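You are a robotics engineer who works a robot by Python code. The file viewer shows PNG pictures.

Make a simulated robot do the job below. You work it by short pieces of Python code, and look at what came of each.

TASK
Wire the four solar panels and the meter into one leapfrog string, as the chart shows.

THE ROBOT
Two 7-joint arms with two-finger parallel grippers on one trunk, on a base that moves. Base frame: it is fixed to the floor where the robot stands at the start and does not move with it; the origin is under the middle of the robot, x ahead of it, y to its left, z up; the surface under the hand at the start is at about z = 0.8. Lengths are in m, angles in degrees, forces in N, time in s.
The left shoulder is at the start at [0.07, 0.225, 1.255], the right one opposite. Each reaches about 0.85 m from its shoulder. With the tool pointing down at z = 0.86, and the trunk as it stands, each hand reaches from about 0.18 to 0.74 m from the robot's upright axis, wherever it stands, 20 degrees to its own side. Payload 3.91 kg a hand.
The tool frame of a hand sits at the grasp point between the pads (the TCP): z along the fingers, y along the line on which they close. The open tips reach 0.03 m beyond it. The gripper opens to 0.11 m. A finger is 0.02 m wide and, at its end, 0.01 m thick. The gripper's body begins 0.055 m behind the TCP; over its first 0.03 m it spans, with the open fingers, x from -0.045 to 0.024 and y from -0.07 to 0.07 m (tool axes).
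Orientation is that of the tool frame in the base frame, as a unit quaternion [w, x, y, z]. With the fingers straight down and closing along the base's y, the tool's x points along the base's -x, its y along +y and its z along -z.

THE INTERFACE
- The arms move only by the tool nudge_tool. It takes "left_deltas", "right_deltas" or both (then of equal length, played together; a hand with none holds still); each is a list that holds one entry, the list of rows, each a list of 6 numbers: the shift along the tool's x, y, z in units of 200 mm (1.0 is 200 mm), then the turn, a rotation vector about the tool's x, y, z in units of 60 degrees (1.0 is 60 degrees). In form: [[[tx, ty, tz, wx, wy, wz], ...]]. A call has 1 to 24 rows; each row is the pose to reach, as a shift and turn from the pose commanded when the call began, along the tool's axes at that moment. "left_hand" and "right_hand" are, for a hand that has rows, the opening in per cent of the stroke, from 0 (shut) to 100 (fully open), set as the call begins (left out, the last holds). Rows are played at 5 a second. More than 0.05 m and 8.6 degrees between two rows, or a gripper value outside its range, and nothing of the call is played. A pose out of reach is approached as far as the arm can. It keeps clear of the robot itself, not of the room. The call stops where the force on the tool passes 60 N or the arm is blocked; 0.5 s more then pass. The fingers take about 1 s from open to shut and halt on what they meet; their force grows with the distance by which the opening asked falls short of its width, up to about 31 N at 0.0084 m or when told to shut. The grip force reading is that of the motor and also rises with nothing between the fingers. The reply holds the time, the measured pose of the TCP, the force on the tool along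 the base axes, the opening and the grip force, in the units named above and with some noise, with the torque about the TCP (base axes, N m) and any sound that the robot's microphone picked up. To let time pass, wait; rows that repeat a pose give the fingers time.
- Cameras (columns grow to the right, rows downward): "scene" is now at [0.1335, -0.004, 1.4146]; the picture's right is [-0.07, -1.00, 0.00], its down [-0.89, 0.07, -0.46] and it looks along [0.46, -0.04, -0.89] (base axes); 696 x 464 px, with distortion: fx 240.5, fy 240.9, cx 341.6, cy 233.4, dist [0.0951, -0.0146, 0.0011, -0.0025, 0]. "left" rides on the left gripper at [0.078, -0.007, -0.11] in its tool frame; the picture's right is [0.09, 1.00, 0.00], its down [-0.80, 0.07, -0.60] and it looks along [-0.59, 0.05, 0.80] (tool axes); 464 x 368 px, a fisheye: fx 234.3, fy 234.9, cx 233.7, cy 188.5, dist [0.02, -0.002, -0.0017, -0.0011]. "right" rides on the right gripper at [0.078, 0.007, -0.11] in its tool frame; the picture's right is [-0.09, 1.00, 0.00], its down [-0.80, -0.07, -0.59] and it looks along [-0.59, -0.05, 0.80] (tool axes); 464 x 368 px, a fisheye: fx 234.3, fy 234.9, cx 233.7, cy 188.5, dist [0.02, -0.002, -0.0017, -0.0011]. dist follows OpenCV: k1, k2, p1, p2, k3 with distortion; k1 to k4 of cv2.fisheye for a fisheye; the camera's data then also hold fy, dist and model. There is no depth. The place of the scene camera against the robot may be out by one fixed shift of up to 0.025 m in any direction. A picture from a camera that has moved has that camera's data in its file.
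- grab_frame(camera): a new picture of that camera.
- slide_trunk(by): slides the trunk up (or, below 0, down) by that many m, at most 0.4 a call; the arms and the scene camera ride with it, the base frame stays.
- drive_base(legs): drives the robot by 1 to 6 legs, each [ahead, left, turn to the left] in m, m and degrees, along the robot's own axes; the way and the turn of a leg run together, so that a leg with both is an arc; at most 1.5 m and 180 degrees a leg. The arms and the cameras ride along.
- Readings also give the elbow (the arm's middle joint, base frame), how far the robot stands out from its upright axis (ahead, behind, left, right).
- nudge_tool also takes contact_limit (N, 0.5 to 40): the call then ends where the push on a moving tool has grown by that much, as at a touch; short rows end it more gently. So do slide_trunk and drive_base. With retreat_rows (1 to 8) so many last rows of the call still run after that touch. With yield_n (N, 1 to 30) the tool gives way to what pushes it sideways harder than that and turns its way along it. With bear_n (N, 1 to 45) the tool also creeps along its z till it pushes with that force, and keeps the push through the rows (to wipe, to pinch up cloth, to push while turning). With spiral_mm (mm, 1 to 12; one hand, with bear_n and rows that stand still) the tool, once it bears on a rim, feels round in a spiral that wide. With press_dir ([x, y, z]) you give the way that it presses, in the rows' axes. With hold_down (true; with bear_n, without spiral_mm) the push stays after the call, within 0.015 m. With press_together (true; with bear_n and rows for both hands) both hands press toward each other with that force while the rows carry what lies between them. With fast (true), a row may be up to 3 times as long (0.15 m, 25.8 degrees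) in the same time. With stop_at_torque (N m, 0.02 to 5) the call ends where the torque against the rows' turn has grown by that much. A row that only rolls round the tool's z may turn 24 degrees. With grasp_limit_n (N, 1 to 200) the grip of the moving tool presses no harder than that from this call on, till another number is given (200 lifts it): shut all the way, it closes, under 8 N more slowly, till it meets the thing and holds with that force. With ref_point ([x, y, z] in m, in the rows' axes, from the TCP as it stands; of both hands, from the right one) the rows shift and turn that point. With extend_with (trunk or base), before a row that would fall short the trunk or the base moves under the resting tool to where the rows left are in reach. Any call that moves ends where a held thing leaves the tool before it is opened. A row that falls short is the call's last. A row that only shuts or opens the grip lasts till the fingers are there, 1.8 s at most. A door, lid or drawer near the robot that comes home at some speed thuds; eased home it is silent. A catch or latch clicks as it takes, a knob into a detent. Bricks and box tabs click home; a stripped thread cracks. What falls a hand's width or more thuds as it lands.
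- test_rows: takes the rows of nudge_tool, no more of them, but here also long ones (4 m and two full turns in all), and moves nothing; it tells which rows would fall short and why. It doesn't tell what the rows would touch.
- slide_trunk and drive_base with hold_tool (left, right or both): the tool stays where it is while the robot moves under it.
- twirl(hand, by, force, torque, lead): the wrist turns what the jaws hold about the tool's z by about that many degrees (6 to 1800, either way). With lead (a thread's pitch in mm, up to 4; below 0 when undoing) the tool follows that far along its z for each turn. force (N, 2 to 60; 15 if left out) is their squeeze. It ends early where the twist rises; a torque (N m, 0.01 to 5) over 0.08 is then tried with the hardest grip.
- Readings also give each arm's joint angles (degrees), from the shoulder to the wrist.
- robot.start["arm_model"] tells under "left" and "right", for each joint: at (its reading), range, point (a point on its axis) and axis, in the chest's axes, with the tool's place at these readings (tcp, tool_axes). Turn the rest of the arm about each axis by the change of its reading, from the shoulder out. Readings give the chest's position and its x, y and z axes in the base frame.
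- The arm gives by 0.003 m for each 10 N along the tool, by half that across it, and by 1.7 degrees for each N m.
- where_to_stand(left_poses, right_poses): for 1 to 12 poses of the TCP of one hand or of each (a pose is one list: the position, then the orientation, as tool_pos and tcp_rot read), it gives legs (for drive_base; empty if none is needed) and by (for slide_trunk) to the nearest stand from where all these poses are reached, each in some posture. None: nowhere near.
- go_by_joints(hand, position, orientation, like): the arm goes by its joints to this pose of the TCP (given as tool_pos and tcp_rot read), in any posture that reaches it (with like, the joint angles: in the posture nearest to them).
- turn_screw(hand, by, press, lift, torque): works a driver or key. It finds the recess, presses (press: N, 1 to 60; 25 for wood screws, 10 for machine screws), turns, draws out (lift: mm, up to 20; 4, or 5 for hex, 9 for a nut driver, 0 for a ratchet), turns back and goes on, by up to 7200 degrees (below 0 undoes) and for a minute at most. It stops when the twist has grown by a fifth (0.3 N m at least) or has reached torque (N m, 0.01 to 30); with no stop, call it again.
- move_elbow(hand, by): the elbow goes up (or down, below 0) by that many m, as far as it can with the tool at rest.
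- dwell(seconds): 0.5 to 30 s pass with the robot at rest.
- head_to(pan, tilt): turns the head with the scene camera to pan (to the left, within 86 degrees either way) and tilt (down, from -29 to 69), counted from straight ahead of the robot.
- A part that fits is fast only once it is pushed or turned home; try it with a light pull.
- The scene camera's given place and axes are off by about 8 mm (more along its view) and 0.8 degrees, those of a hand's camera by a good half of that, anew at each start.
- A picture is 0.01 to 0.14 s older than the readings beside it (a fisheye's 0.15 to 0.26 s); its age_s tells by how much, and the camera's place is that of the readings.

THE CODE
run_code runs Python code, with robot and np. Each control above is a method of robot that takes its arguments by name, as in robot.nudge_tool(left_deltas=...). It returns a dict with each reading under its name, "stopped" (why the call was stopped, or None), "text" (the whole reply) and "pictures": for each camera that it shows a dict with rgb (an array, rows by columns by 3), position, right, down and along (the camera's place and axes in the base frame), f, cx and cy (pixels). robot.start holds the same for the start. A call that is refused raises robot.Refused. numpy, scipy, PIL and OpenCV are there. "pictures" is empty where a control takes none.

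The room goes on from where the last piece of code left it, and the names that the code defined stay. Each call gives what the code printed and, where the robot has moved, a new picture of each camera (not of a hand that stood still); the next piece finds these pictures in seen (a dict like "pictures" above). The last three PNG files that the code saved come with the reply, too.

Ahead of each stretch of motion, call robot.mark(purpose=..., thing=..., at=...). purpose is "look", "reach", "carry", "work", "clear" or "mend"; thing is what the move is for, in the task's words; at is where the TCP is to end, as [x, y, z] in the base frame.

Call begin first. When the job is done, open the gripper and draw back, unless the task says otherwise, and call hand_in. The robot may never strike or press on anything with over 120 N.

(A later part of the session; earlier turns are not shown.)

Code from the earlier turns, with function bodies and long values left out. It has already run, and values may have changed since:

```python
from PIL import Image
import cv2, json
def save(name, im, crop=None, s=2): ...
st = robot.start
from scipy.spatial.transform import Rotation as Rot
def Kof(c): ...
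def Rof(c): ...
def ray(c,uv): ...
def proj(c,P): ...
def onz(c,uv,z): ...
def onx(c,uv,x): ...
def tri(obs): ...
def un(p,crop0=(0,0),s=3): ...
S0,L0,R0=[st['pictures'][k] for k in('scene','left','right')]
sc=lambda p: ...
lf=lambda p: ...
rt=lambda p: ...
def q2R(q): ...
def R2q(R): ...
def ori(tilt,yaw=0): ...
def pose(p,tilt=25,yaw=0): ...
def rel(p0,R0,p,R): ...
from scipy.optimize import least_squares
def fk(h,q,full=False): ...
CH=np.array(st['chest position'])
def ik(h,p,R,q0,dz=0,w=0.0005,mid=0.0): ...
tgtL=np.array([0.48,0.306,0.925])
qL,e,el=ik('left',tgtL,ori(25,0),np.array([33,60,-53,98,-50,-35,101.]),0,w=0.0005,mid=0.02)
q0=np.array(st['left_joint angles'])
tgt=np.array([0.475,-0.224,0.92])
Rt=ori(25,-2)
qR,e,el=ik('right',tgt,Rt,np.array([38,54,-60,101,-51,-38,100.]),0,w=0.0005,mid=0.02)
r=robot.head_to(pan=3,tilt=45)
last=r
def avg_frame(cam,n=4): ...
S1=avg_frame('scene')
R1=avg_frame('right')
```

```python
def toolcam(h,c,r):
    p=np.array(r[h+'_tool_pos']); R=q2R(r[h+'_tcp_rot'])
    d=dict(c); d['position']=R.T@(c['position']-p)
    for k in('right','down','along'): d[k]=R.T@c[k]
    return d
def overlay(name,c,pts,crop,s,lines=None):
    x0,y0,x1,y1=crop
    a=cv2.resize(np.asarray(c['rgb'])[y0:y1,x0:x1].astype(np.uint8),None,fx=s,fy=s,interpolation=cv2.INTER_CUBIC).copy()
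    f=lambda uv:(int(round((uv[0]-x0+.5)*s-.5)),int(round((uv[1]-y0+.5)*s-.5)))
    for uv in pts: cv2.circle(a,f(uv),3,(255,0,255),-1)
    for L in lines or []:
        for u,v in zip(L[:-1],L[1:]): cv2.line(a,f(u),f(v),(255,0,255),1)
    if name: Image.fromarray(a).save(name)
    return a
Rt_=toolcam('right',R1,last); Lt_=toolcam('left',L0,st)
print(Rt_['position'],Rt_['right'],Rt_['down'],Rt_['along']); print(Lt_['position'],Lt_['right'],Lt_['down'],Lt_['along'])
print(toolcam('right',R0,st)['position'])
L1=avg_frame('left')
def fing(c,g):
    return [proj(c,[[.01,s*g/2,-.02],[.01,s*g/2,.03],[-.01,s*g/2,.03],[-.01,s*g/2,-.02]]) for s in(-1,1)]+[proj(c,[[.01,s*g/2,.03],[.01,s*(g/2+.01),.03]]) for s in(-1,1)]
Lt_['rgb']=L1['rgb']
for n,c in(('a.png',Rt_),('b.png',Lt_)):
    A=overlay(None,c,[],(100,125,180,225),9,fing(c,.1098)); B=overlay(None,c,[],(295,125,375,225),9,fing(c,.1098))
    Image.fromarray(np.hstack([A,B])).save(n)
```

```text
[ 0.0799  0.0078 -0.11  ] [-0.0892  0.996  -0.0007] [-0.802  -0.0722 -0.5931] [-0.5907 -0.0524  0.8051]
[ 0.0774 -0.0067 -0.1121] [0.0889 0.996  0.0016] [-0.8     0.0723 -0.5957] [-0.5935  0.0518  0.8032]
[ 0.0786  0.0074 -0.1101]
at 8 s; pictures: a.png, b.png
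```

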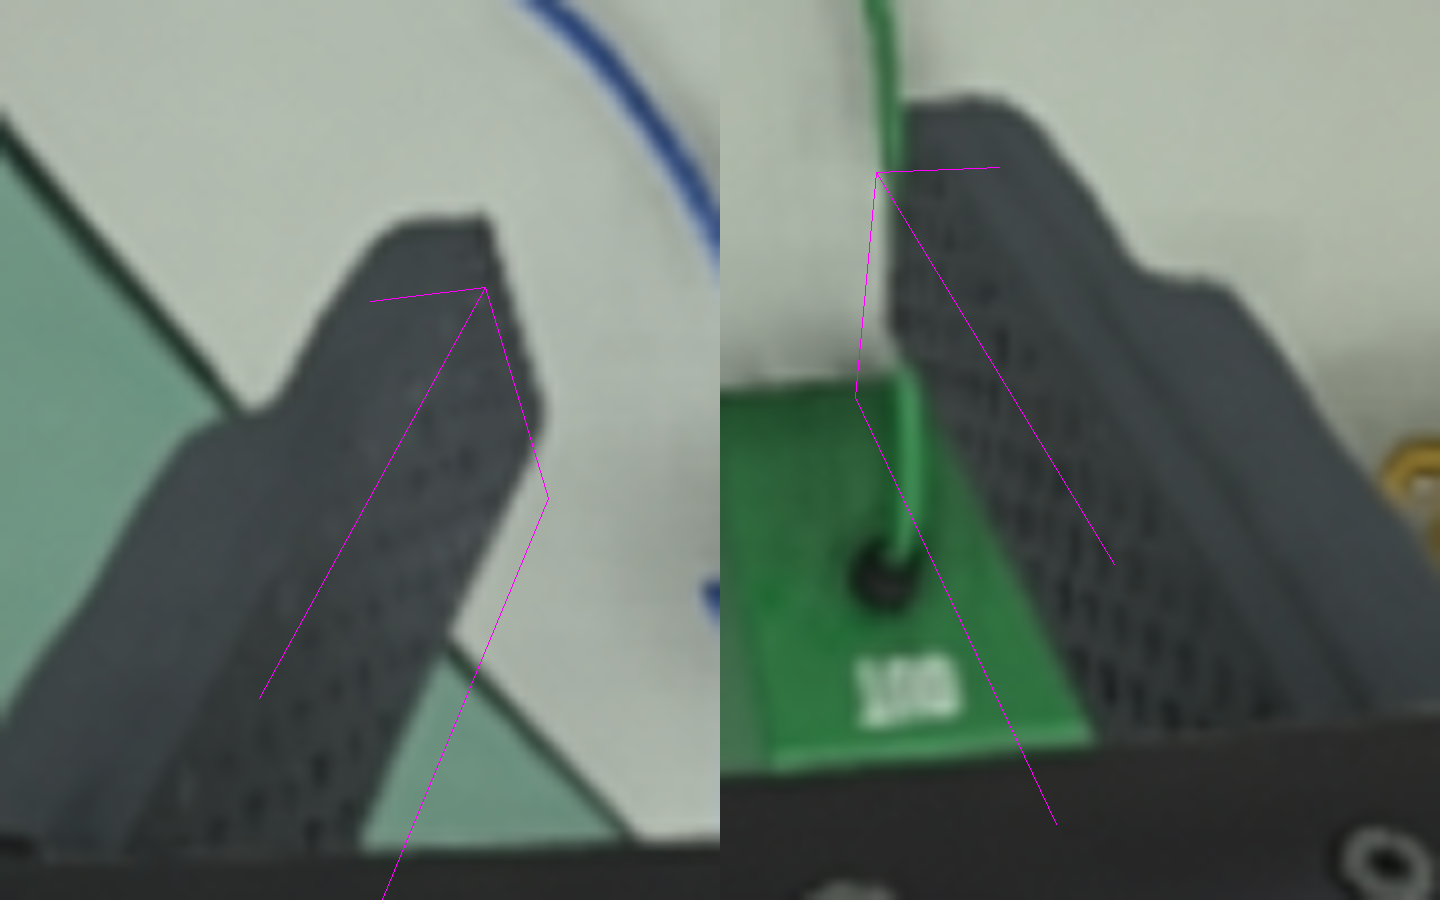

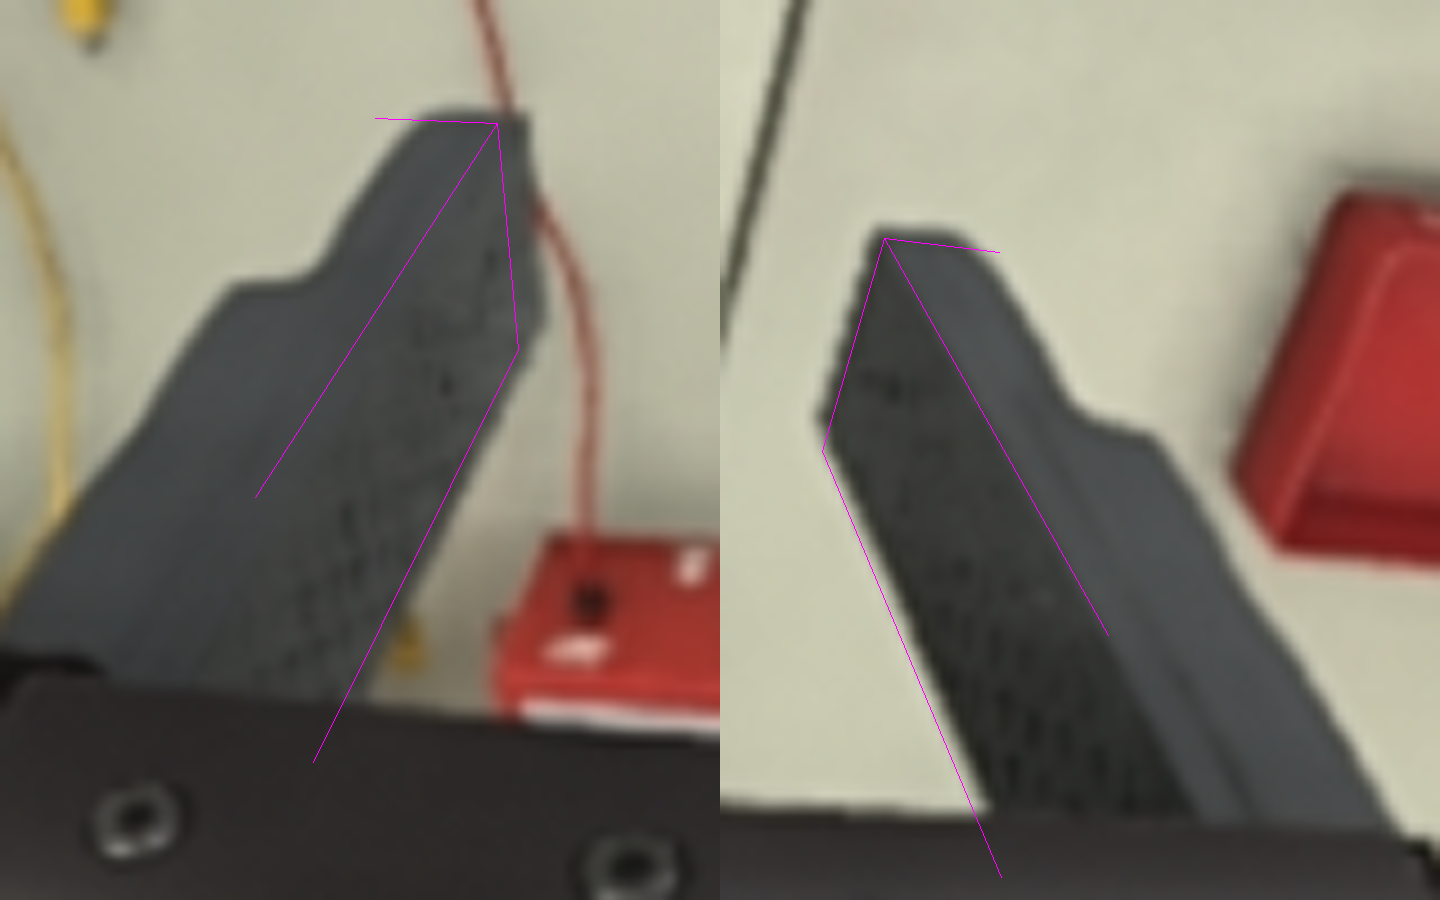

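```python
for h in('right','left'):
    for i in range(4):
        g=robot.grab_frame(camera=h); c=g['pictures'][h]
        if i==0: print(g.keys(), g['text'])
        print(c['position'], c['along'], g.get(h+'_tool_pos'), g.get(h+'_tcp_rot'))
save('a.png',S1,(190,200,480,335),5)
save('b.png',L1,(10,90,280,230),5)
save('c.png',R0,(130,110,410,230),5)
```

```text
dict_keys(['stopped', 'text', 'taken', 'pictures']) taken
[ 0.357  -0.2116  0.9853] [ 0.8749 -0.0817 -0.4772] None None
[ 0.357  -0.2116  0.9853] [ 0.8749 -0.0817 -0.4772] None None
[ 0.357  -0.2116  0.9853] [ 0.8749 -0.0817 -0.4772] None None
[ 0.357  -0.2116  0.9853] [ 0.8749 -0.0817 -0.4772] None None
dict_keys(['stopped', 'text', 'taken', 'pictures']) taken
[0.2795 0.3626 1.3074] [ 0.5909  0.0509 -0.8051] None None
[0.2795 0.3626 1.3074] [ 0.5909  0.0509 -0.8051] None None
[0.2795 0.3626 1.3074] [ 0.5909  0.0509 -0.8051] None None
[0.2795 0.3626 1.3074] [ 0.5909  0.0509 -0.8051] None None
at 8 s; pictures: a.png, b.png, c.png
```

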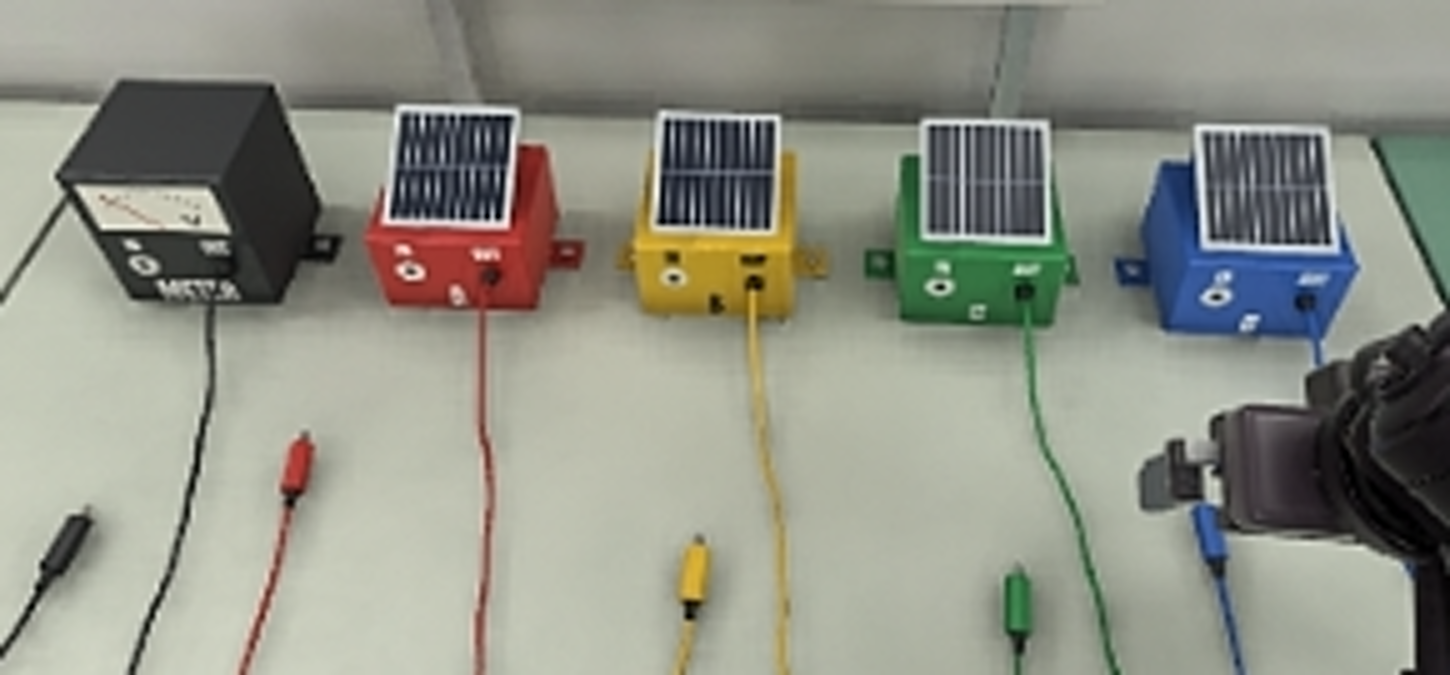

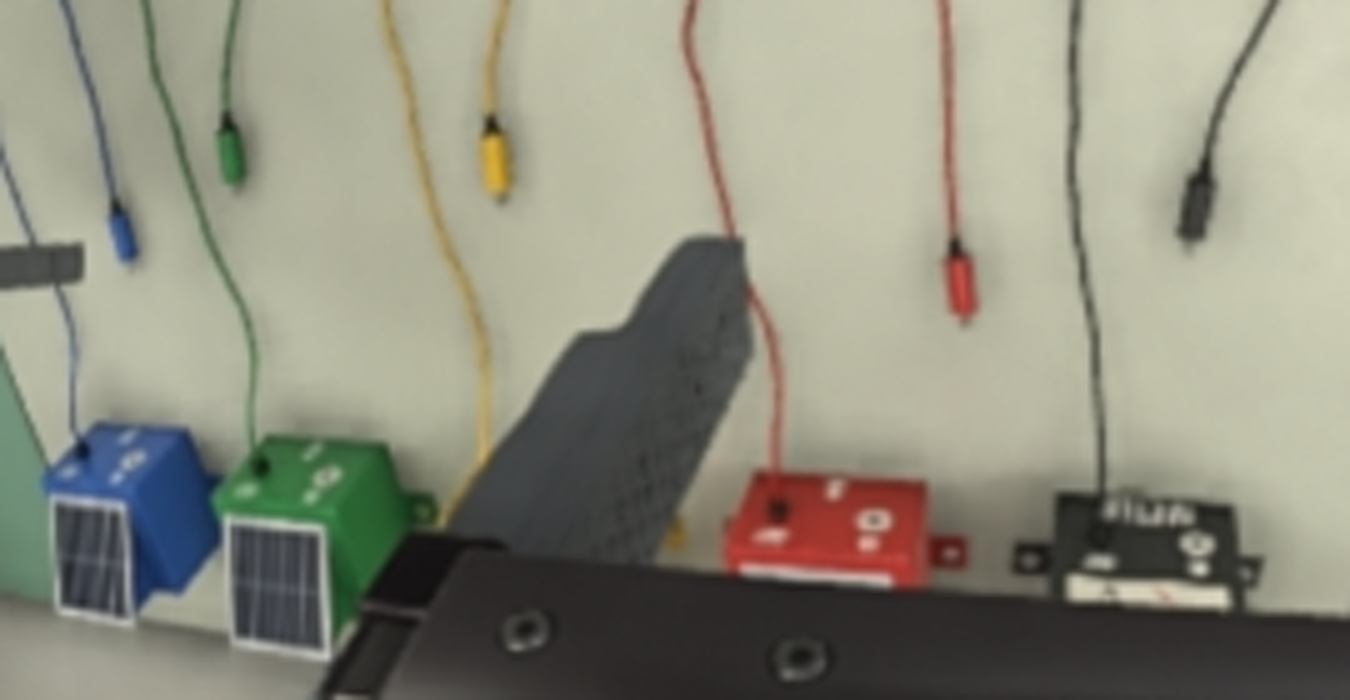

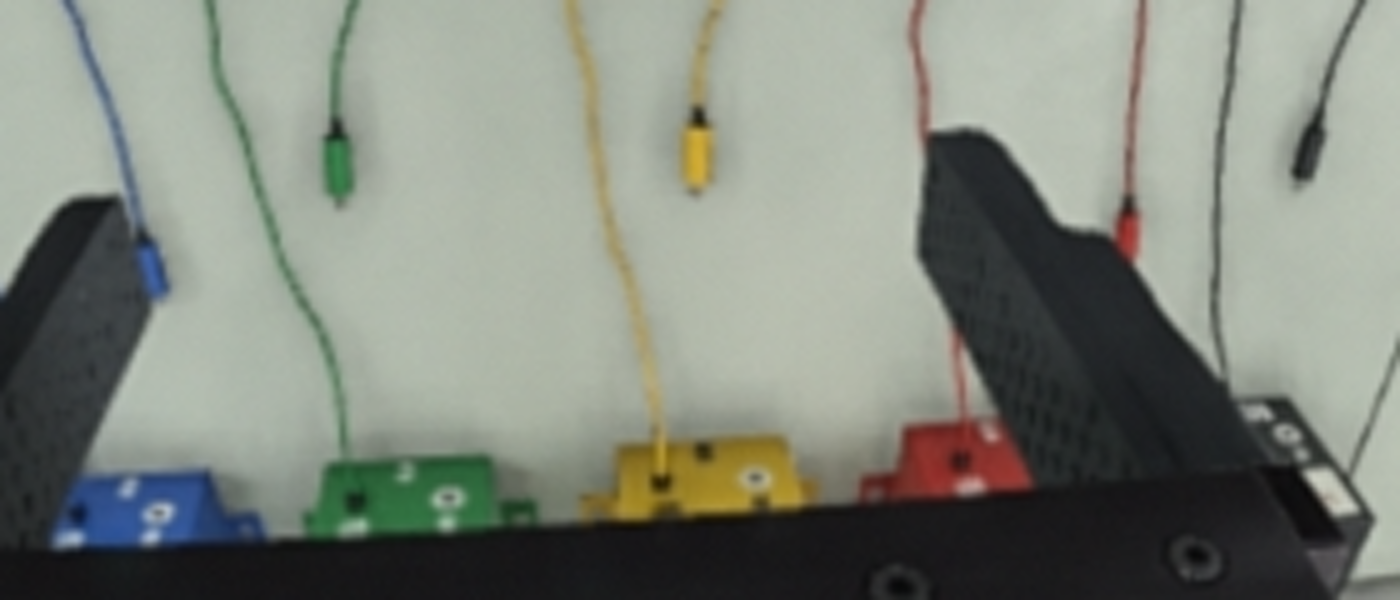

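```python
# nominal camera-in-tool
def orth(R):
    u,_,v=np.linalg.svd(R); return u@v
CT={'right':dict(toolcam('right',R0,st)),'left':dict(toolcam('left',L1,last))}
for h in CT: print(h,CT[h]['position'],Rof(CT[h]).T)
for h,sg in(('right',1),('left',-1)):
    CT[h]['position']=np.array([0.0783,0.0070*sg,-0.110])
OBS=[]  # (camname, view, pointname, uv, sigma)
def add(cam,view,d,crop=(0,0),s=1,sig=0.4):
    for k,p in d.items(): OBS.append((cam,view,k,np.array(un(p,crop,s)),sig))
add('scene',S1,dict(M_in=(145,265),A_in=(411,271),B_in=(674,277),C_in=(940,286),D_in=(1216,297),A_out=(490,275),B_out=(754,283),C_out=(1024,291),D_out=(1306,302),
  black=(68,543),red=(298,466),yellow=(695,574),green=(1017,601),CTL=(921,120),CTR=(1049,120),CBL=(921,238),CBR=(1053,241),DTL=(1193,126),DTR=(1330,126),DBL=(1197,247),DBR=(1341,252),BTL=(658,111),BTR=(781,115),BBL=(652,229),BBR=(778,233)),(190,200),5)
add('scene',S0,dict(M_in=(201,709),A_in=(445,698),C_in=(896,669),D_in=(1116,653),C_out=(964,667),D_out=(1185,650),black=(207,938),red=(386,862),yellow=(722,909),green=(966,902),blue=(1106,835)),(130,0),4,0.5)
add('left',L1,dict(M_in=(1196,544),A_in=(874,520),C_in=(329,476),D_in=(134,461),A_out=(778,510),C_out=(261,466),D_out=(83,450),black=(1196,207),red=(960,285),yellow=(496,163),green=(231,155),blue=(122,237),
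  CBR=(223,515),CBL=(323,522),CTL=(331,657),CTR=(232,649),DBR=(50,495),DBL=(128,499),DTL=(135,622),DTR=(55,613)),(10,90),5)
add('right',R0,dict(D_in=(158,512),C_in=(449,497),B_in=(754,478),M_in=(1288,436),D_out=(78,513),C_out=(356,501),B_out=(661,483),A_out=(961,460),green=(338,168),yellow=(697,157),black=(1307,152),blue=(151,269)),(130,110),5)
add('right',R1,dict(D_in=(496,1009),D_out=(211,1028),blue=(565,258)),(170,70),8)
add('right',R1,dict(green=(453,232),C_out=(200,1015),B_out=(776,963),B_in=(903,953),BBR=(752,1097),BBL=(953,1066),BTL=(869,1273),BTR=(724,1300)),(280,20),6)
TOBS=[] # (cam, kind, params, uv, sigma)
for h,a in(('right',[(487,212),(545,410),(183,100),(166,322)]),('left',[(526,114),(547,315),(156,228),(95,420)])):
    for (sx,sy),p,cr in zip([(1,-1),(-1,-1),(1,1),(-1,1)],a,[(100,125)]*2+[(295,125)]*2):
        TOBS.append((h,'tip',(sx,sy,0.1098),np.array(un(p,cr,9)),0.6))
for h,a in(('left',[(344,648),(510,664),(938,689),(1082,692)]),('right',[(296,708),(451,710),(930,683),(1107,664)])):
    for (i,sy),p in zip([(0,-1),(1,-1),(1,1),(0,1)],a): TOBS.append((h,'screw',(i,sy),np.array(un(p)),0.5))
DEL={k:np.zeros(6) for k in('scene','left','right')}
def cor(c,cam,d=None):
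    d=DEL[cam] if d is None else d
    R=orth(Rof(c)); R2=R@Rot.from_rotvec(d[3:]).as_matrix(); o=dict(c)
    o['position']=c['position']+R@d[:3]; o['right'],o['down'],o['along']=R2.T
    return o
PT={}
def BA(verbose=True):
    names=sorted({o[2] for o in OBS}); names=[n for n in names if sum(o[2]==n for o in OBS)>=2]
    views=[]; 
    for o in OBS:
        if not any(o[1] is v for _,v in views): views.append((o[0],o[1]))
    P0=np.array([PT[n] if n in PT else tri([(o[1],o[3]) for o in OBS if o[2]==n])[0] for n in names])
    cams=['scene','left','right']
    x0=np.r_[np.concatenate([DEL[c] for c in cams]),[0.01,0.03,0.022,-0.048,0.055,0.03],np.zeros(3),np.zeros(6*len(views)),P0.ravel()]
    grp=[[(names.index(o[2]),o[3],o[4]) for o in OBS if o[1] is v and o[2] in names] for _,v in views]
    nv=len(views)
    def f(x,det=False):
        D={c:x[6*i:6*i+6] for i,c in enumerate(cams)}; hw,tz,xs,zs,y0,y1=x[18:24]; sh=x[24:27]; V=x[27:27+6*nv].reshape(-1,6); P=x[27+6*nv:].reshape(-1,3); r=[]; dd=[]
        for (cam,v),g,dv in zip(views,grp,V):
            if not g: continue
            c=cor(v,cam,D[cam]+dv)
            if cam=='scene': c['position']=c['position']+sh
            e=proj(c,P[[a[0] for a in g]])-np.array([a[1] for a in g]); r.append((e/np.array([a[2] for a in g])[:,None]).ravel()); dd.append((cam,{names[a[0]]:ee.round(1).tolist() for a,ee in zip(g,e) if np.abs(ee).max()>0.6}))
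        C={h:cor(CT[h],h,D[h]) for h in CT}
        for h,k,a,uv,sg in TOBS:
            p=[a[0]*hw,a[1]*a[2]/2,tz] if k=='tip' else [xs,a[1]*(y0,y1)[a[0]],zs]
            e=proj(C[h],p)[0]-uv; r.append(e/sg)
            if np.abs(e).max()>0.6: dd.append((h,k,a,e.round(1)))
        r+= [D['scene'][:3]/0.008,D['scene'][3:]/0.012,sh/0.012,[(hw-0.01)/0.0005,(tz-0.03)/0.001,(xs-0.022)/0.003,(zs+0.05)/0.006]]
        for h in('left','right'): r+=[D[h][:3]/0.004,D[h][3:]/0.007]
        r+=[(V[:,:3]/0.0004).ravel(),(V[:,3:]/0.0012).ravel()]
        return dd if det else np.concatenate(r)
    s=least_squares(f,x0,x_scale=1e-3,loss='soft_l1',f_scale=2.0); x=s.x
    for i,c in enumerate(cams): DEL[c]=x[6*i:6*i+6].copy()
    global SH; SH=x[24:27]
    cov=np.linalg.inv(s.jac.T@s.jac); sd=np.sqrt(np.diag(cov))
    for n,p,q in zip(names,x[27+6*nv:].reshape(-1,3),sd[27+6*nv:].reshape(-1,3)):
        PT[n]=p.copy()
        if verbose and not(len(n)==3 and n.isupper()): print(n,p,(q*1000).round(1))
    if verbose:
        for i,c in enumerate(cams): print(c,(DEL[c][:3]*1000).round(1),np.degrees(DEL[c][3:]).round(2),(sd[6*i:6*i+3]*1000).round(1))
        print('shape',x[18:24],'sh',SH,'cost',s.cost,len(s.fun)-len(x))
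        for d in f(x,True): print(d)
BA()
```

```text
right [ 0.0786  0.0074 -0.1101] [[-0.0868  0.9963  0.0011]
 [-0.8014 -0.0692 -0.5941]
 [-0.5918 -0.0524  0.8044]]
left [ 0.0768 -0.006  -0.1097] [[ 0.0885  0.9961  0.0023]
 [-0.8007  0.0725 -0.5947]
 [-0.5925  0.0509  0.8039]]
A_in [0.659  0.2649 0.8376] [2.5 1.2 2.9]
A_out [0.6563 0.2135 0.8388] [2.2 1.1 2.5]
B_in [0.659  0.0948 0.8384] [1.8 1.4 1.7]
B_out [0.657  0.0431 0.8385] [1.8 1.3 1.7]
C_in [ 0.6611 -0.0745  0.8349] [2.4 1.3 2.7]
C_out [ 0.6573 -0.1266  0.8376] [1.7 0.9 1.5]
D_in [ 0.6597 -0.2442  0.8367] [2.1 1.  1.7]
D_out [ 0.6565 -0.2958  0.8374] [2.2 1.2 1.7]
M_in [0.6576 0.4333 0.8403] [2.7 1.7 3.1]
black [0.4865 0.4143 0.8049] [1.8 1.4 3. ]
blue [ 0.5177 -0.2172  0.8049] [1.7 0.7 2. ]
green [ 0.4705 -0.1073  0.8046] [1.1 0.8 1.5]
red [0.5365 0.3053 0.8059] [2.  1.1 3. ]
yellow [0.4798 0.0669 0.8036] [1.6 1.  2.4]
scene [-1.4  0.7 -3.4] [ 0.17 -0.79  0.62] [6.5 4.3 4.3]
left [-0.8  3.7 -5.4] [-0.19  0.01  0.07] [0.4 0.9 0.9]
right [-0.2  2.9  3.2] [-0.35 -0.08 -0.13] [0.3 0.8 0.9]
shape [ 0.0093  0.0304  0.023  -0.0625  0.0448  0.0245] sh [ 0.0083 -0.0036 -0.0127] cost 40.43978997957295 110
('scene', {'BTR': [-1.2, 3.2]})
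('scene', {})
('left', {})
('right', {})
('right', {})
('left', 'tip', (-1, 1, 0.1098), array([ 0.6, -0. ]))
at 8 s; pictures: none, as the robot has not moved
```

```python
from scipy.interpolate import BSpline
from scipy.spatial.transform import Slerp
def cur(h): return np.array(last[h+'_tool_pos']), q2R(last[h+'_tcp_rot'])
def show(r,h):
    print('t',r['t'],'stopped',r['stopped'],'| pos',r[h+'_tool_pos'],'rot',r[h+'_tcp_rot'],'F',r[h+'_contact_force'],'T',r[h+'_torque'],'gap',r[h+'_finger_gap'],'gf',r[h+'_gripper_force'],'q',r[h+'_joint angles'])
    std=('t:','left_','right_','trunk travel','robot x','stands out','chest ','head pan')
    for l in r['text'].split('\n'):
        if not l.startswith(std) or 'mean' in l: print('   >',l)
def plan(h,way,R1=None,n=None,step=0.035,rspan=(0,1),start=None):
    p0,R0=cur(h) if start is None else start
    R1=R0 if R1 is None else R1
    P=np.vstack([p0]+[np.array(w,float) for w in way]); k=min(2,len(P)-1)
    kn=np.r_[np.zeros(k),np.linspace(0,1,len(P)-k+1),np.ones(k)]
    C=BSpline(kn,P,k)(np.linspace(0,1,400)); s=np.r_[0,np.cumsum(np.linalg.norm(np.diff(C,axis=0),axis=1))]
    ang=np.degrees(Rot.from_matrix(R0.T@R1).magnitude())/(rspan[1]-rspan[0])
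    if n is None: n=int(min(24,max(2,np.ceil(1.35*s[-1]/step),np.ceil(1.35*ang/7))))
    t=np.arange(1,n+1)/n; u=0.3*t+0.7*(3*t**2-2*t**3)
    pos=np.stack([np.interp(u*s[-1],s+np.arange(400)*1e-12,C[:,i]) for i in range(3)],1)
    sl=Slerp([0,1],Rot.from_matrix([R0,R1])); ur=np.clip((u-rspan[0])/(rspan[1]-rspan[0]),0,1)
    return [rel(p0,R0,p,R) for p,R in zip(pos,sl(ur).as_matrix())]
def go(h,rows,hand=None,**kw):
    global last
    a={h+'_deltas':[rows]}
    if hand is not None: a[h+'_hand']=hand
    last=robot.nudge_tool(**a,**kw); show(last,h); return last
def move(h,way,R1=None,hand=None,n=None,step=0.035,rspan=(0,1),test=True,**kw):
    rows=plan(h,way,R1,n,step,rspan)
    if test:
        t=robot.test_rows(**{h+'_deltas':[rows]})['text']
        if 'would fall short' in t: print('NOT MOVED:',t); return None
    return go(h,rows,hand,**kw)
c=cor(R1,'right')
for n,p in dict(boot_end=(546,97),rear=(556,157),front=(572,345),tip=(580,385)).items(): print(n,onz(c,un(p,(170,70),8),0.805))
a=onz(c,un((546,97),(170,70),8),0.805); b=onz(c,un((580,385),(170,70),8),0.805); yaw=np.degrees(np.arctan2(*(b-a)[[1,0]])); print('yaw',yaw)
def grasp_pose(center,yaw,tilt=25,fwd=0.011,up=0.0255):
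    d=np.array([np.cos(np.radians(yaw)),np.sin(np.radians(yaw)),0]); return np.array(center)-fwd*d+[0,0,up], ori(tilt,yaw)
gp,gR=grasp_pose(PT['blue'],yaw); print(gp)
robot.mark(purpose='reach',thing='blue plug of panel D',at=gp.tolist())
move('right',[gp+[-0.004,0,0.025]],gR,hand=30,n=6)
R2=avg_frame('right'); save('a.png',R2,(170,60,300,230),8)
```

```text
boot_end [ 0.4927 -0.2172  0.805 ]
rear [ 0.5017 -0.2169  0.805 ]
front [ 0.5332 -0.2178  0.805 ]
tip [ 0.5407 -0.2174  0.805 ]
yaw -0.3353233474293697
[ 0.5067 -0.2171  0.8304]
t 9.7 stopped None | pos [0.5007, -0.2172, 0.8564] rot [0.213, 0.005, 0.977, -0.003] F [-0.2, 0.2, 0.0] T [-0.01, 0.01, -0.01] gap 0.0337 gf 0.1 q [44.5, 53.2, -63.4, 105.1, -60.9, -43.2, 120.7]
   > right joints allow a turn about the tool's z of: [220.0, -320.0]
at 10 s; pictures: scene, right, a.png
```

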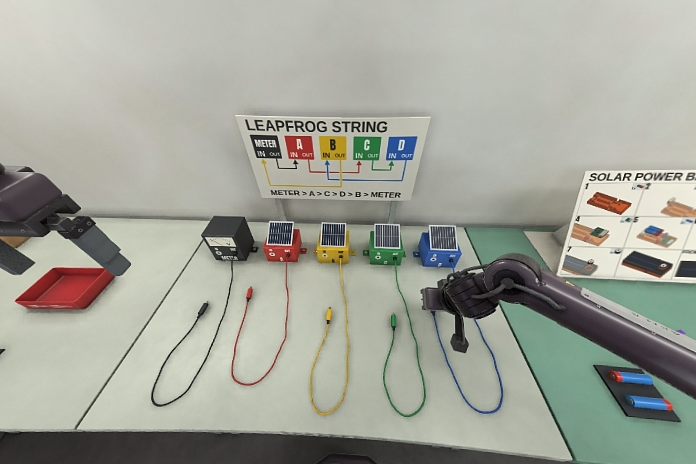

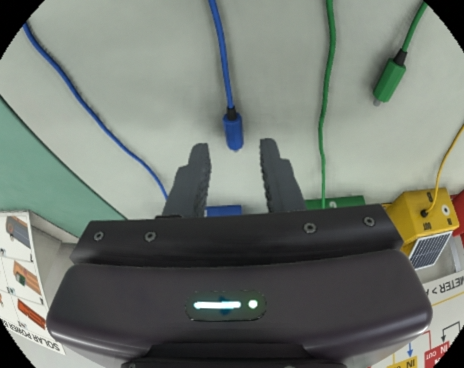

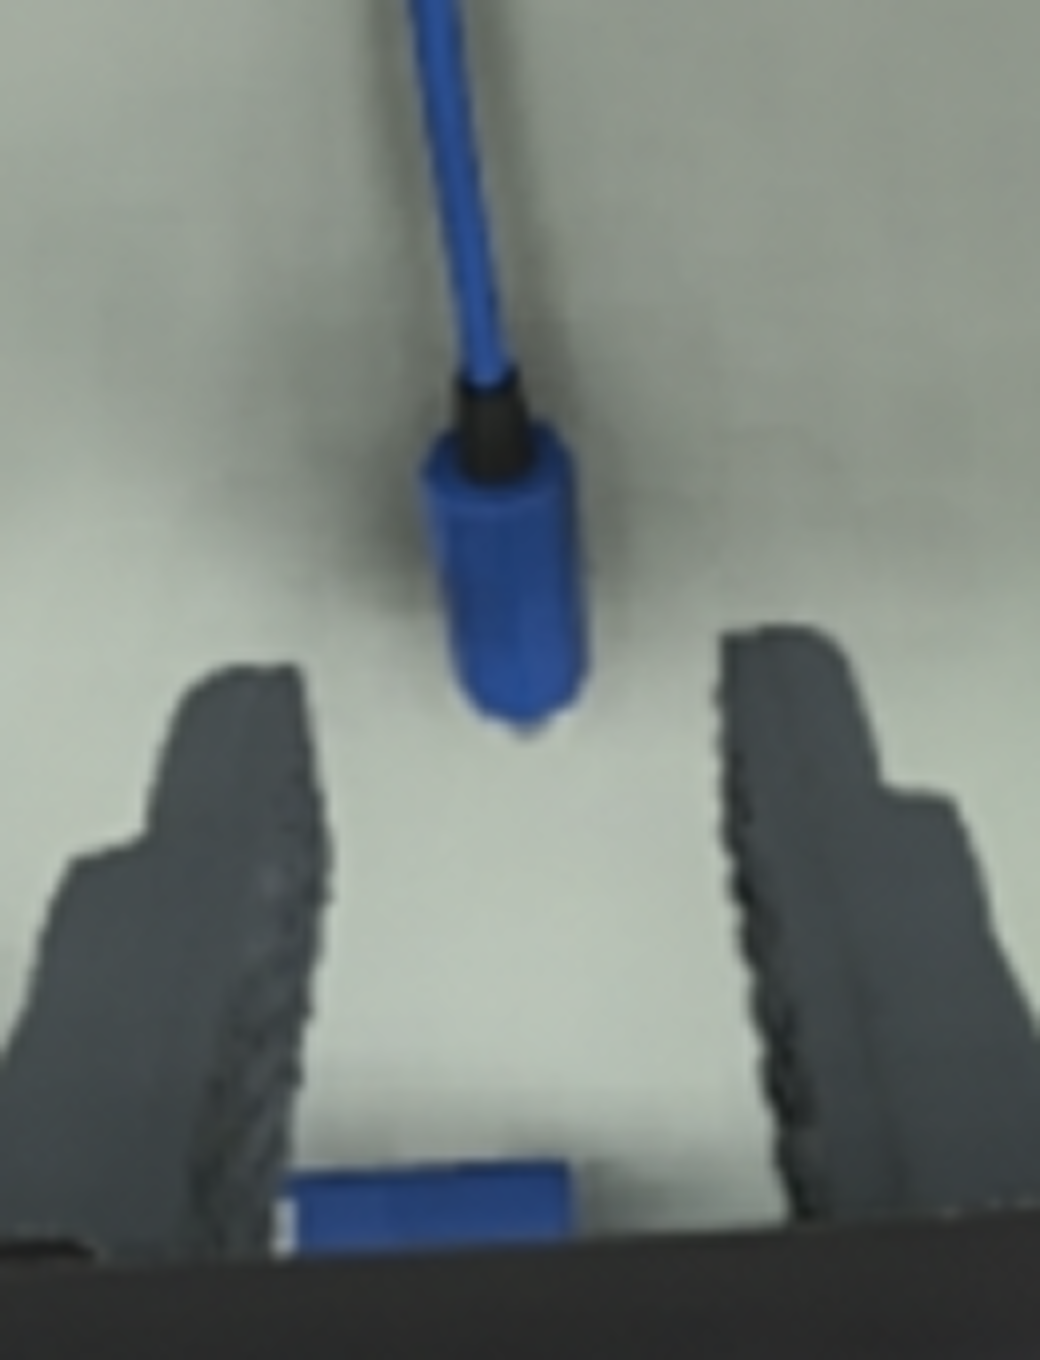

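```python
from scipy.ndimage import map_coordinates
from scipy.spatial import ConvexHull
print(toolcam('right',R2,last)['position'],toolcam('right',R2,last)['along'])
def axes(yaw,pitch=0):
    y,p=np.radians([yaw,pitch]); d=np.array([np.cos(y)*np.cos(p),np.sin(y)*np.cos(p),np.sin(p)]); l=np.array([-np.sin(y),np.cos(y),0]); return d,l,np.cross(d,l)
def ringpts(C,yaw,pitch,s,r,n=8,ph=22.5):
    d,l,u=axes(yaw,pitch); a=np.radians(ph+np.arange(n+1)*360/n)
    return C+s*d+r*(np.outer(np.cos(a),l)+np.outer(np.sin(a),u))
def wire(c,C,yaw,pitch=0,L=0.03,r=0.007,pin=0.0095,n=8,ph=22.5):
    A=proj(c,ringpts(C,yaw,pitch,-L/2,r,n,ph)); B=proj(c,ringpts(C,yaw,pitch,L/2,r,n,ph)); P=proj(c,ringpts(C,yaw,pitch,L/2+pin,0.0025,12))
    return [A,B,P]
def lin(im): return (np.asarray(im,float)/255)**2.2
def sil_edges(c,H,half=3.0,skip=None):
    # sub-pixel edge points near convex polygon H (pixels)
    g=np.asarray(c['rgb'],float); out=[]; cen=H.mean(0)
    for a,b in zip(H,np.roll(H,-1,0)):
        Ln=np.linalg.norm(b-a); m=max(1,int(Ln/1.2)); t=(b-a)/Ln; nn=np.array([t[1],-t[0]]); nn*=np.sign(nn@(a-cen))
        for u in (np.arange(m)+.5)/m:
            p=a+(b-a)*u
            if skip is not None and skip(p): continue
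            ss=np.linspace(-half,half,25); q=p+np.outer(ss,nn)
            v=np.stack([map_coordinates(g[...,k],[q[:,1],q[:,0]],order=3,prefilter=False) for k in range(3)],1)
            dv=v[-1]-v[0]
            if np.linalg.norm(dv)<40: continue
            gr=np.clip(np.gradient(v@dv/(dv@dv)),0,None)**2
            out.append(p+nn*(gr@ss/gr.sum()))
    return np.array(out)
def sdist(H,E):
    eq=ConvexHull(H).equations; return (E@eq[:,:2].T+eq[:,2]).max(1)
def hullof(c,C,yaw,pitch,L,r,n=8,ph=22.5):
    A,B,_=wire(c,C,yaw,pitch,L,r,n=n,ph=ph); Q=np.vstack([A[:-1],B[:-1]]); return Q[ConvexHull(Q).vertices]
def skipper(c,C,yaw,pitch,L,k=1.0):
    d=axes(yaw,pitch)[0]; S=proj(c,[C-d*(L/2+t) for t in np.linspace(0,0.012,7)]+[C+d*(L/2+t) for t in(0.006,0.009)])
    rad=c['f']/np.linalg.norm(C-c['position'])*np.r_[np.ones(7)*0.0048,0.003,0.003]*k
    return lambda p:(np.linalg.norm(S-p,axis=1)<rad).any()
cs=[cor(R1,'right'),cor(R2,'right')]
for n,ph in((8,22.5),(6,0),(24,0)):
    x=np.r_[PT['blue'],-0.3,0.03,0.007]
    for it in range(4):
        Es=[sil_edges(c,hullof(c,x[:3],x[3],0,x[4],x[5],n,ph),skip=skipper(c,x[:3],x[3],0,x[4])) for c in cs]
        s=least_squares(lambda x:np.concatenate([sdist(hullof(c,x[:3],x[3],0,x[4],x[5],n,ph),E) for c,E in zip(cs,Es)]),x,x_scale=[1e-3]*3+[1,1e-3,1e-3],loss='soft_l1',f_scale=0.4); x=s.x
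    print(n,x,np.sqrt(np.mean(s.fun**2)),len(s.fun))
    if n==8: xb=x.copy()
A=overlay(None,cs[0],[],(220,70,260,130),16,wire(cs[0],xb[:3],xb[3],0,xb[4],xb[5])); B=overlay(None,cs[1],[],(213,98,253,158),16,wire(cs[1],xb[:3],xb[3],0,xb[4],xb[5]))
Image.fromarray(np.hstack([A,B])).save('a.png')
save('b.png',R2,(330,30,464,280),6)
```

```text
[ 0.0792  0.0075 -0.1092] [-0.592  -0.0514  0.8042]
8 [ 0.522  -0.2173  0.7995 -0.6162  0.0288  0.0074] 0.27046787795709265 111
6 [ 0.521  -0.2174  0.8006 -0.6866  0.0309  0.0069] 0.17387154865717797 114
24 [ 0.5214 -0.2174  0.8001 -0.6432  0.0287  0.0069] 0.14734296420959325 103
at 10 s; pictures: a.png, b.png
```

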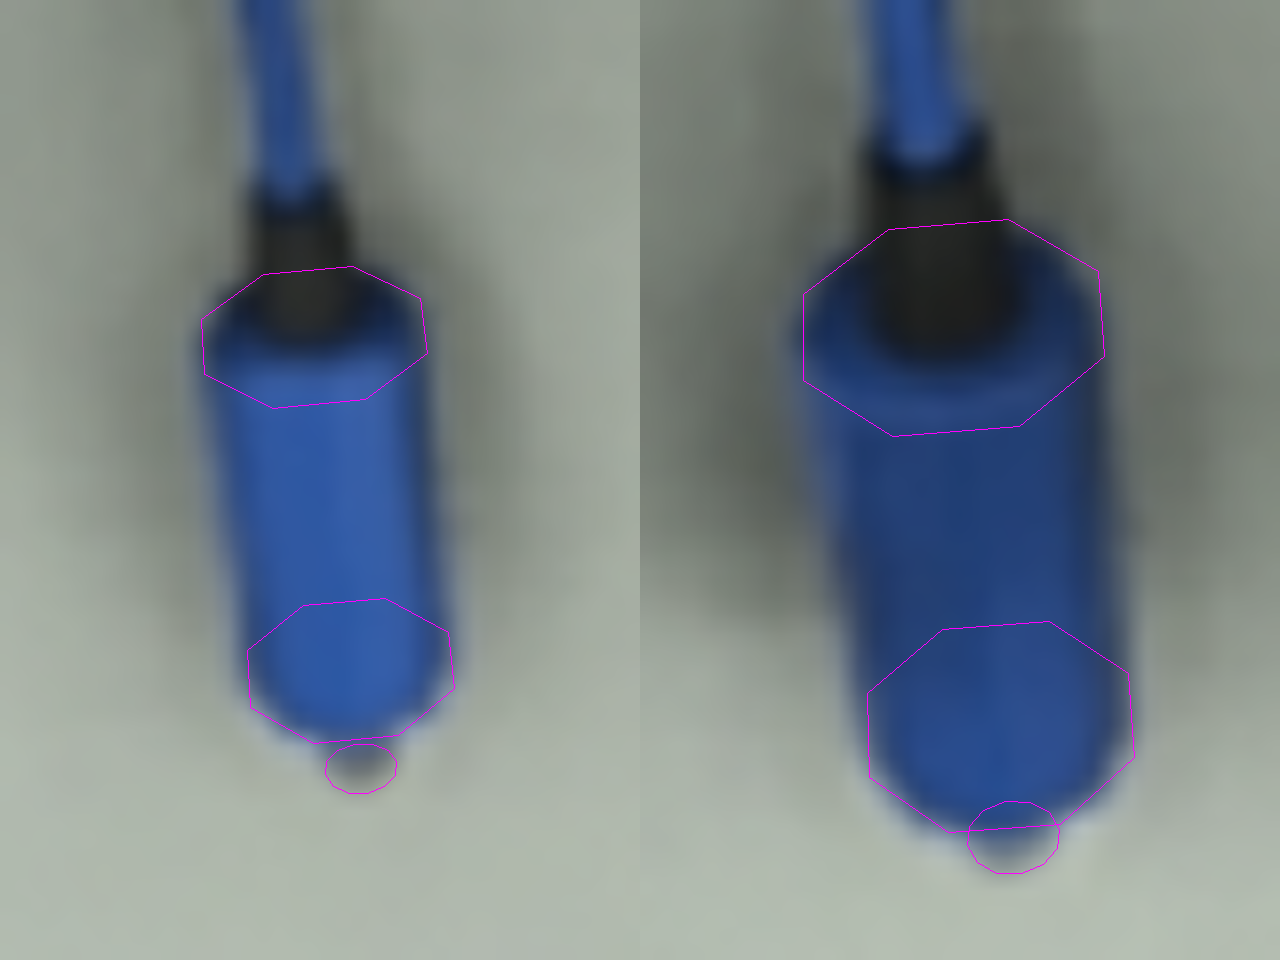

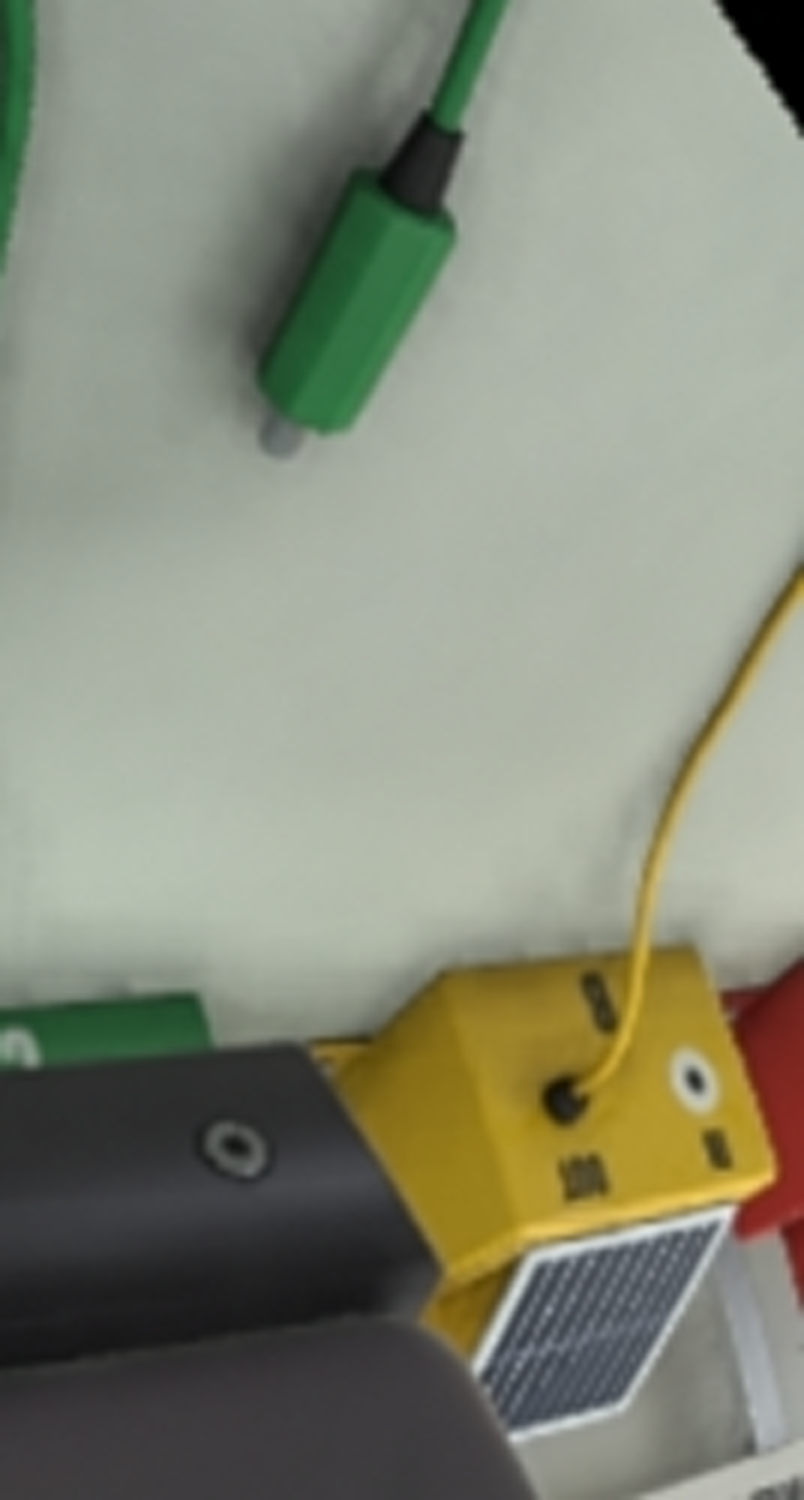

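```python
def fit1(c,C,yaw,L=0.030,r=0.0069,n=6,ph=0,freer=True):
    # one view: centre on the plane z=C[2], yaw, size
    x=np.r_[C[:2],yaw,L,r]; z=C[2]
    H=lambda x:hullof(c,np.r_[x[:2],z],x[2],0,x[3],x[4],n,ph)
    for it in range(5):
        E=sil_edges(c,H(x),skip=skipper(c,np.r_[x[:2],z],x[2],0,x[3]))
        s=least_squares(lambda x:sdist(H(x),E),x,x_scale=[1e-3]*2+[1,1e-3,1e-3],loss='soft_l1',f_scale=0.4); x=s.x
    return np.r_[x[:2],z],x[2],x[3],x[4],np.sqrt(np.mean(s.fun**2))
OBS[:]=[o for o in OBS if not(o[1] is R1 and o[2] in('blue','green')) and not(o[1] is S1 and o[2]=='BTR')]
for v,g in((R1,{'blue':un((565,258),(170,70),8),'green':un((453,232),(280,20),6)}),(R2,{'blue':un((510,572),(170,60),8),'green':un((356,303),(330,30),6)})):
    c=cor(v,'right')
    for k,uv in g.items():
        o=fit1(c,onz(c,uv,0.804),{'blue':0,'green':-4}[k]); print(k,o)
        OBS.append(('right',v,k,proj(c,o[0])[0],0.3))
add('right',R2,dict(B_in=(694,1080),B_out=(565,1099),BBR=(528,1247),BBL=(739,1203),BTL=(625,1412),BTR=(468,1452)) and dict(B_in=(694,1080),B_out=(565,1099),BBR=(528,1247),BBL=(739,1203),BTL=(625,1412)),(330,30),6)
for (sx,sy),p in zip([(1,-1),(1,1)],[(299,663),(722,632)]): TOBS.append(('right','tip',(sx,sy,0.0337),np.array(un(p,(170,60),8)),0.6))
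BA()
```

```text
blue (array([ 0.5179, -0.2173,  0.804 ]), np.float64(-0.6322852527752879), np.float64(0.030070273760813764), np.float64(0.00688010868351776), np.float64(0.13040342123122012))
green (array([ 0.4705, -0.1081,  0.804 ]), np.float64(-5.989455987369662), np.float64(0.028197020517037402), np.float64(0.008176345670453018), np.float64(0.3061328950075526))
blue (array([ 0.5173, -0.2171,  0.804 ]), np.float64(-0.7468402779249833), np.float64(0.030272684637220246), np.float64(0.006671603318304814), np.float64(0.18276372697113197))
green (array([ 0.4704, -0.1091,  0.804 ]), np.float64(-6.355952114503051), np.float64(0.028518066580081353), np.float64(0.007602985574502301), np.float64(0.322060009502149))
A_in [0.6595 0.2653 0.8372] [2.4 1.1 2.8]
A_out [0.6568 0.2138 0.8383] [2.1 1.1 2.5]
B_in [0.6601 0.0951 0.8371] [1.5 1.2 1.4]
B_out [0.6581 0.0435 0.8371] [1.5 1.1 1.3]
C_in [ 0.6619 -0.0746  0.834 ] [2.3 1.2 2.6]
C_out [ 0.6579 -0.1266  0.8368] [1.6 0.8 1.4]
D_in [ 0.6602 -0.2443  0.836 ] [2.  0.9 1.5]
D_out [ 0.657  -0.296   0.8367] [2.1 1.1 1.6]
M_in [0.6579 0.4338 0.8402] [2.6 1.6 3. ]
black [0.4868 0.4147 0.8046] [1.7 1.3 2.9]
blue [ 0.518  -0.2172  0.8035] [1.5 0.5 1.7]
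green [ 0.4713 -0.1077  0.8026] [0.9 0.7 1.3]
red [0.5368 0.3056 0.8055] [1.9 1.1 3. ]
yellow [0.4802 0.0671 0.8027] [1.5 1.  2.4]
scene [-1.1  0.3 -3. ] [ 0.2  -0.85  0.65] [6.5 4.3 4.3]
left [-0.9  3.6 -5.3] [-0.22  0.04  0.08] [0.3 0.8 0.9]
right [-0.2  2.8  3.3] [-0.35 -0.07 -0.15] [0.3 0.8 0.9]
shape [ 0.0093  0.0305  0.023  -0.0622  0.0448  0.0245] sh [ 0.0075 -0.0042 -0.0127] cost 29.31236880012167 127
('scene', {})
('scene', {})
('left', {})
('right', {})
('right', {})
('right', {})
('right', 'tip', (-1, -1, 0.1098), array([0.1, 0.6]))
('left', 'tip', (-1, 1, 0.1098), array([ 0.6, -0.1]))
('right', 'tip', (1, -1, 0.0337), array([ 0.7, -0.1]))
('right', 'tip', (1, 1, 0.0337), array([-0.8, -0.1]))
at 10 s; pictures: none, as the robot has not moved
```

```python
gp,gR=grasp_pose([0.518,-0.2172,0.803],-0.7); print(gp)
robot.mark(purpose='reach',thing='blue plug of panel D',at=gp.tolist())
move('right',[gp+[0,0,0.008],gp],gR,n=5,contact_limit=3)
R3=avg_frame('right'); save('a.png',R3,(185,100,290,220),9)
c=cor(R3,'right'); print(toolcam('right',R3,last)['position'], fit1(c,np.array([0.518,-0.2172,0.803]),-0.7))
```

```text
[ 0.507  -0.2171  0.8285]
t 11.6 stopped stopped in row 5 (right hand): the force on the tool changed by as much as was asked; the commanded pose now lies on the row's line, as far along as the tool got | pos [0.5082, -0.2173, 0.8326] rot [0.217, 0.005, 0.976, 0.001] F [-0.6, 0.2, 0.3] T [0.01, 0.02, 0.0] gap 0.0337 gf 0.1 q [42.5, 52.3, -64.9, 101.8, -54.2, -43.2, 115.4]
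   > right joints allow a turn about the tool's z of: [200.0, -320.0]
   > stopped in row 5 (right hand): the force on the tool changed by as much as was asked; the commanded pose now lies on the row's line, as far along as the tool got
[ 0.0807  0.0094 -0.1104] (array([ 0.5208, -0.2166,  0.803 ]), np.float64(-0.3997444120748259), np.float64(0.031484067327908816), np.float64(0.006844835180763857), np.float64(0.28453589676382146))
at 12 s; pictures: scene, right, a.png
```

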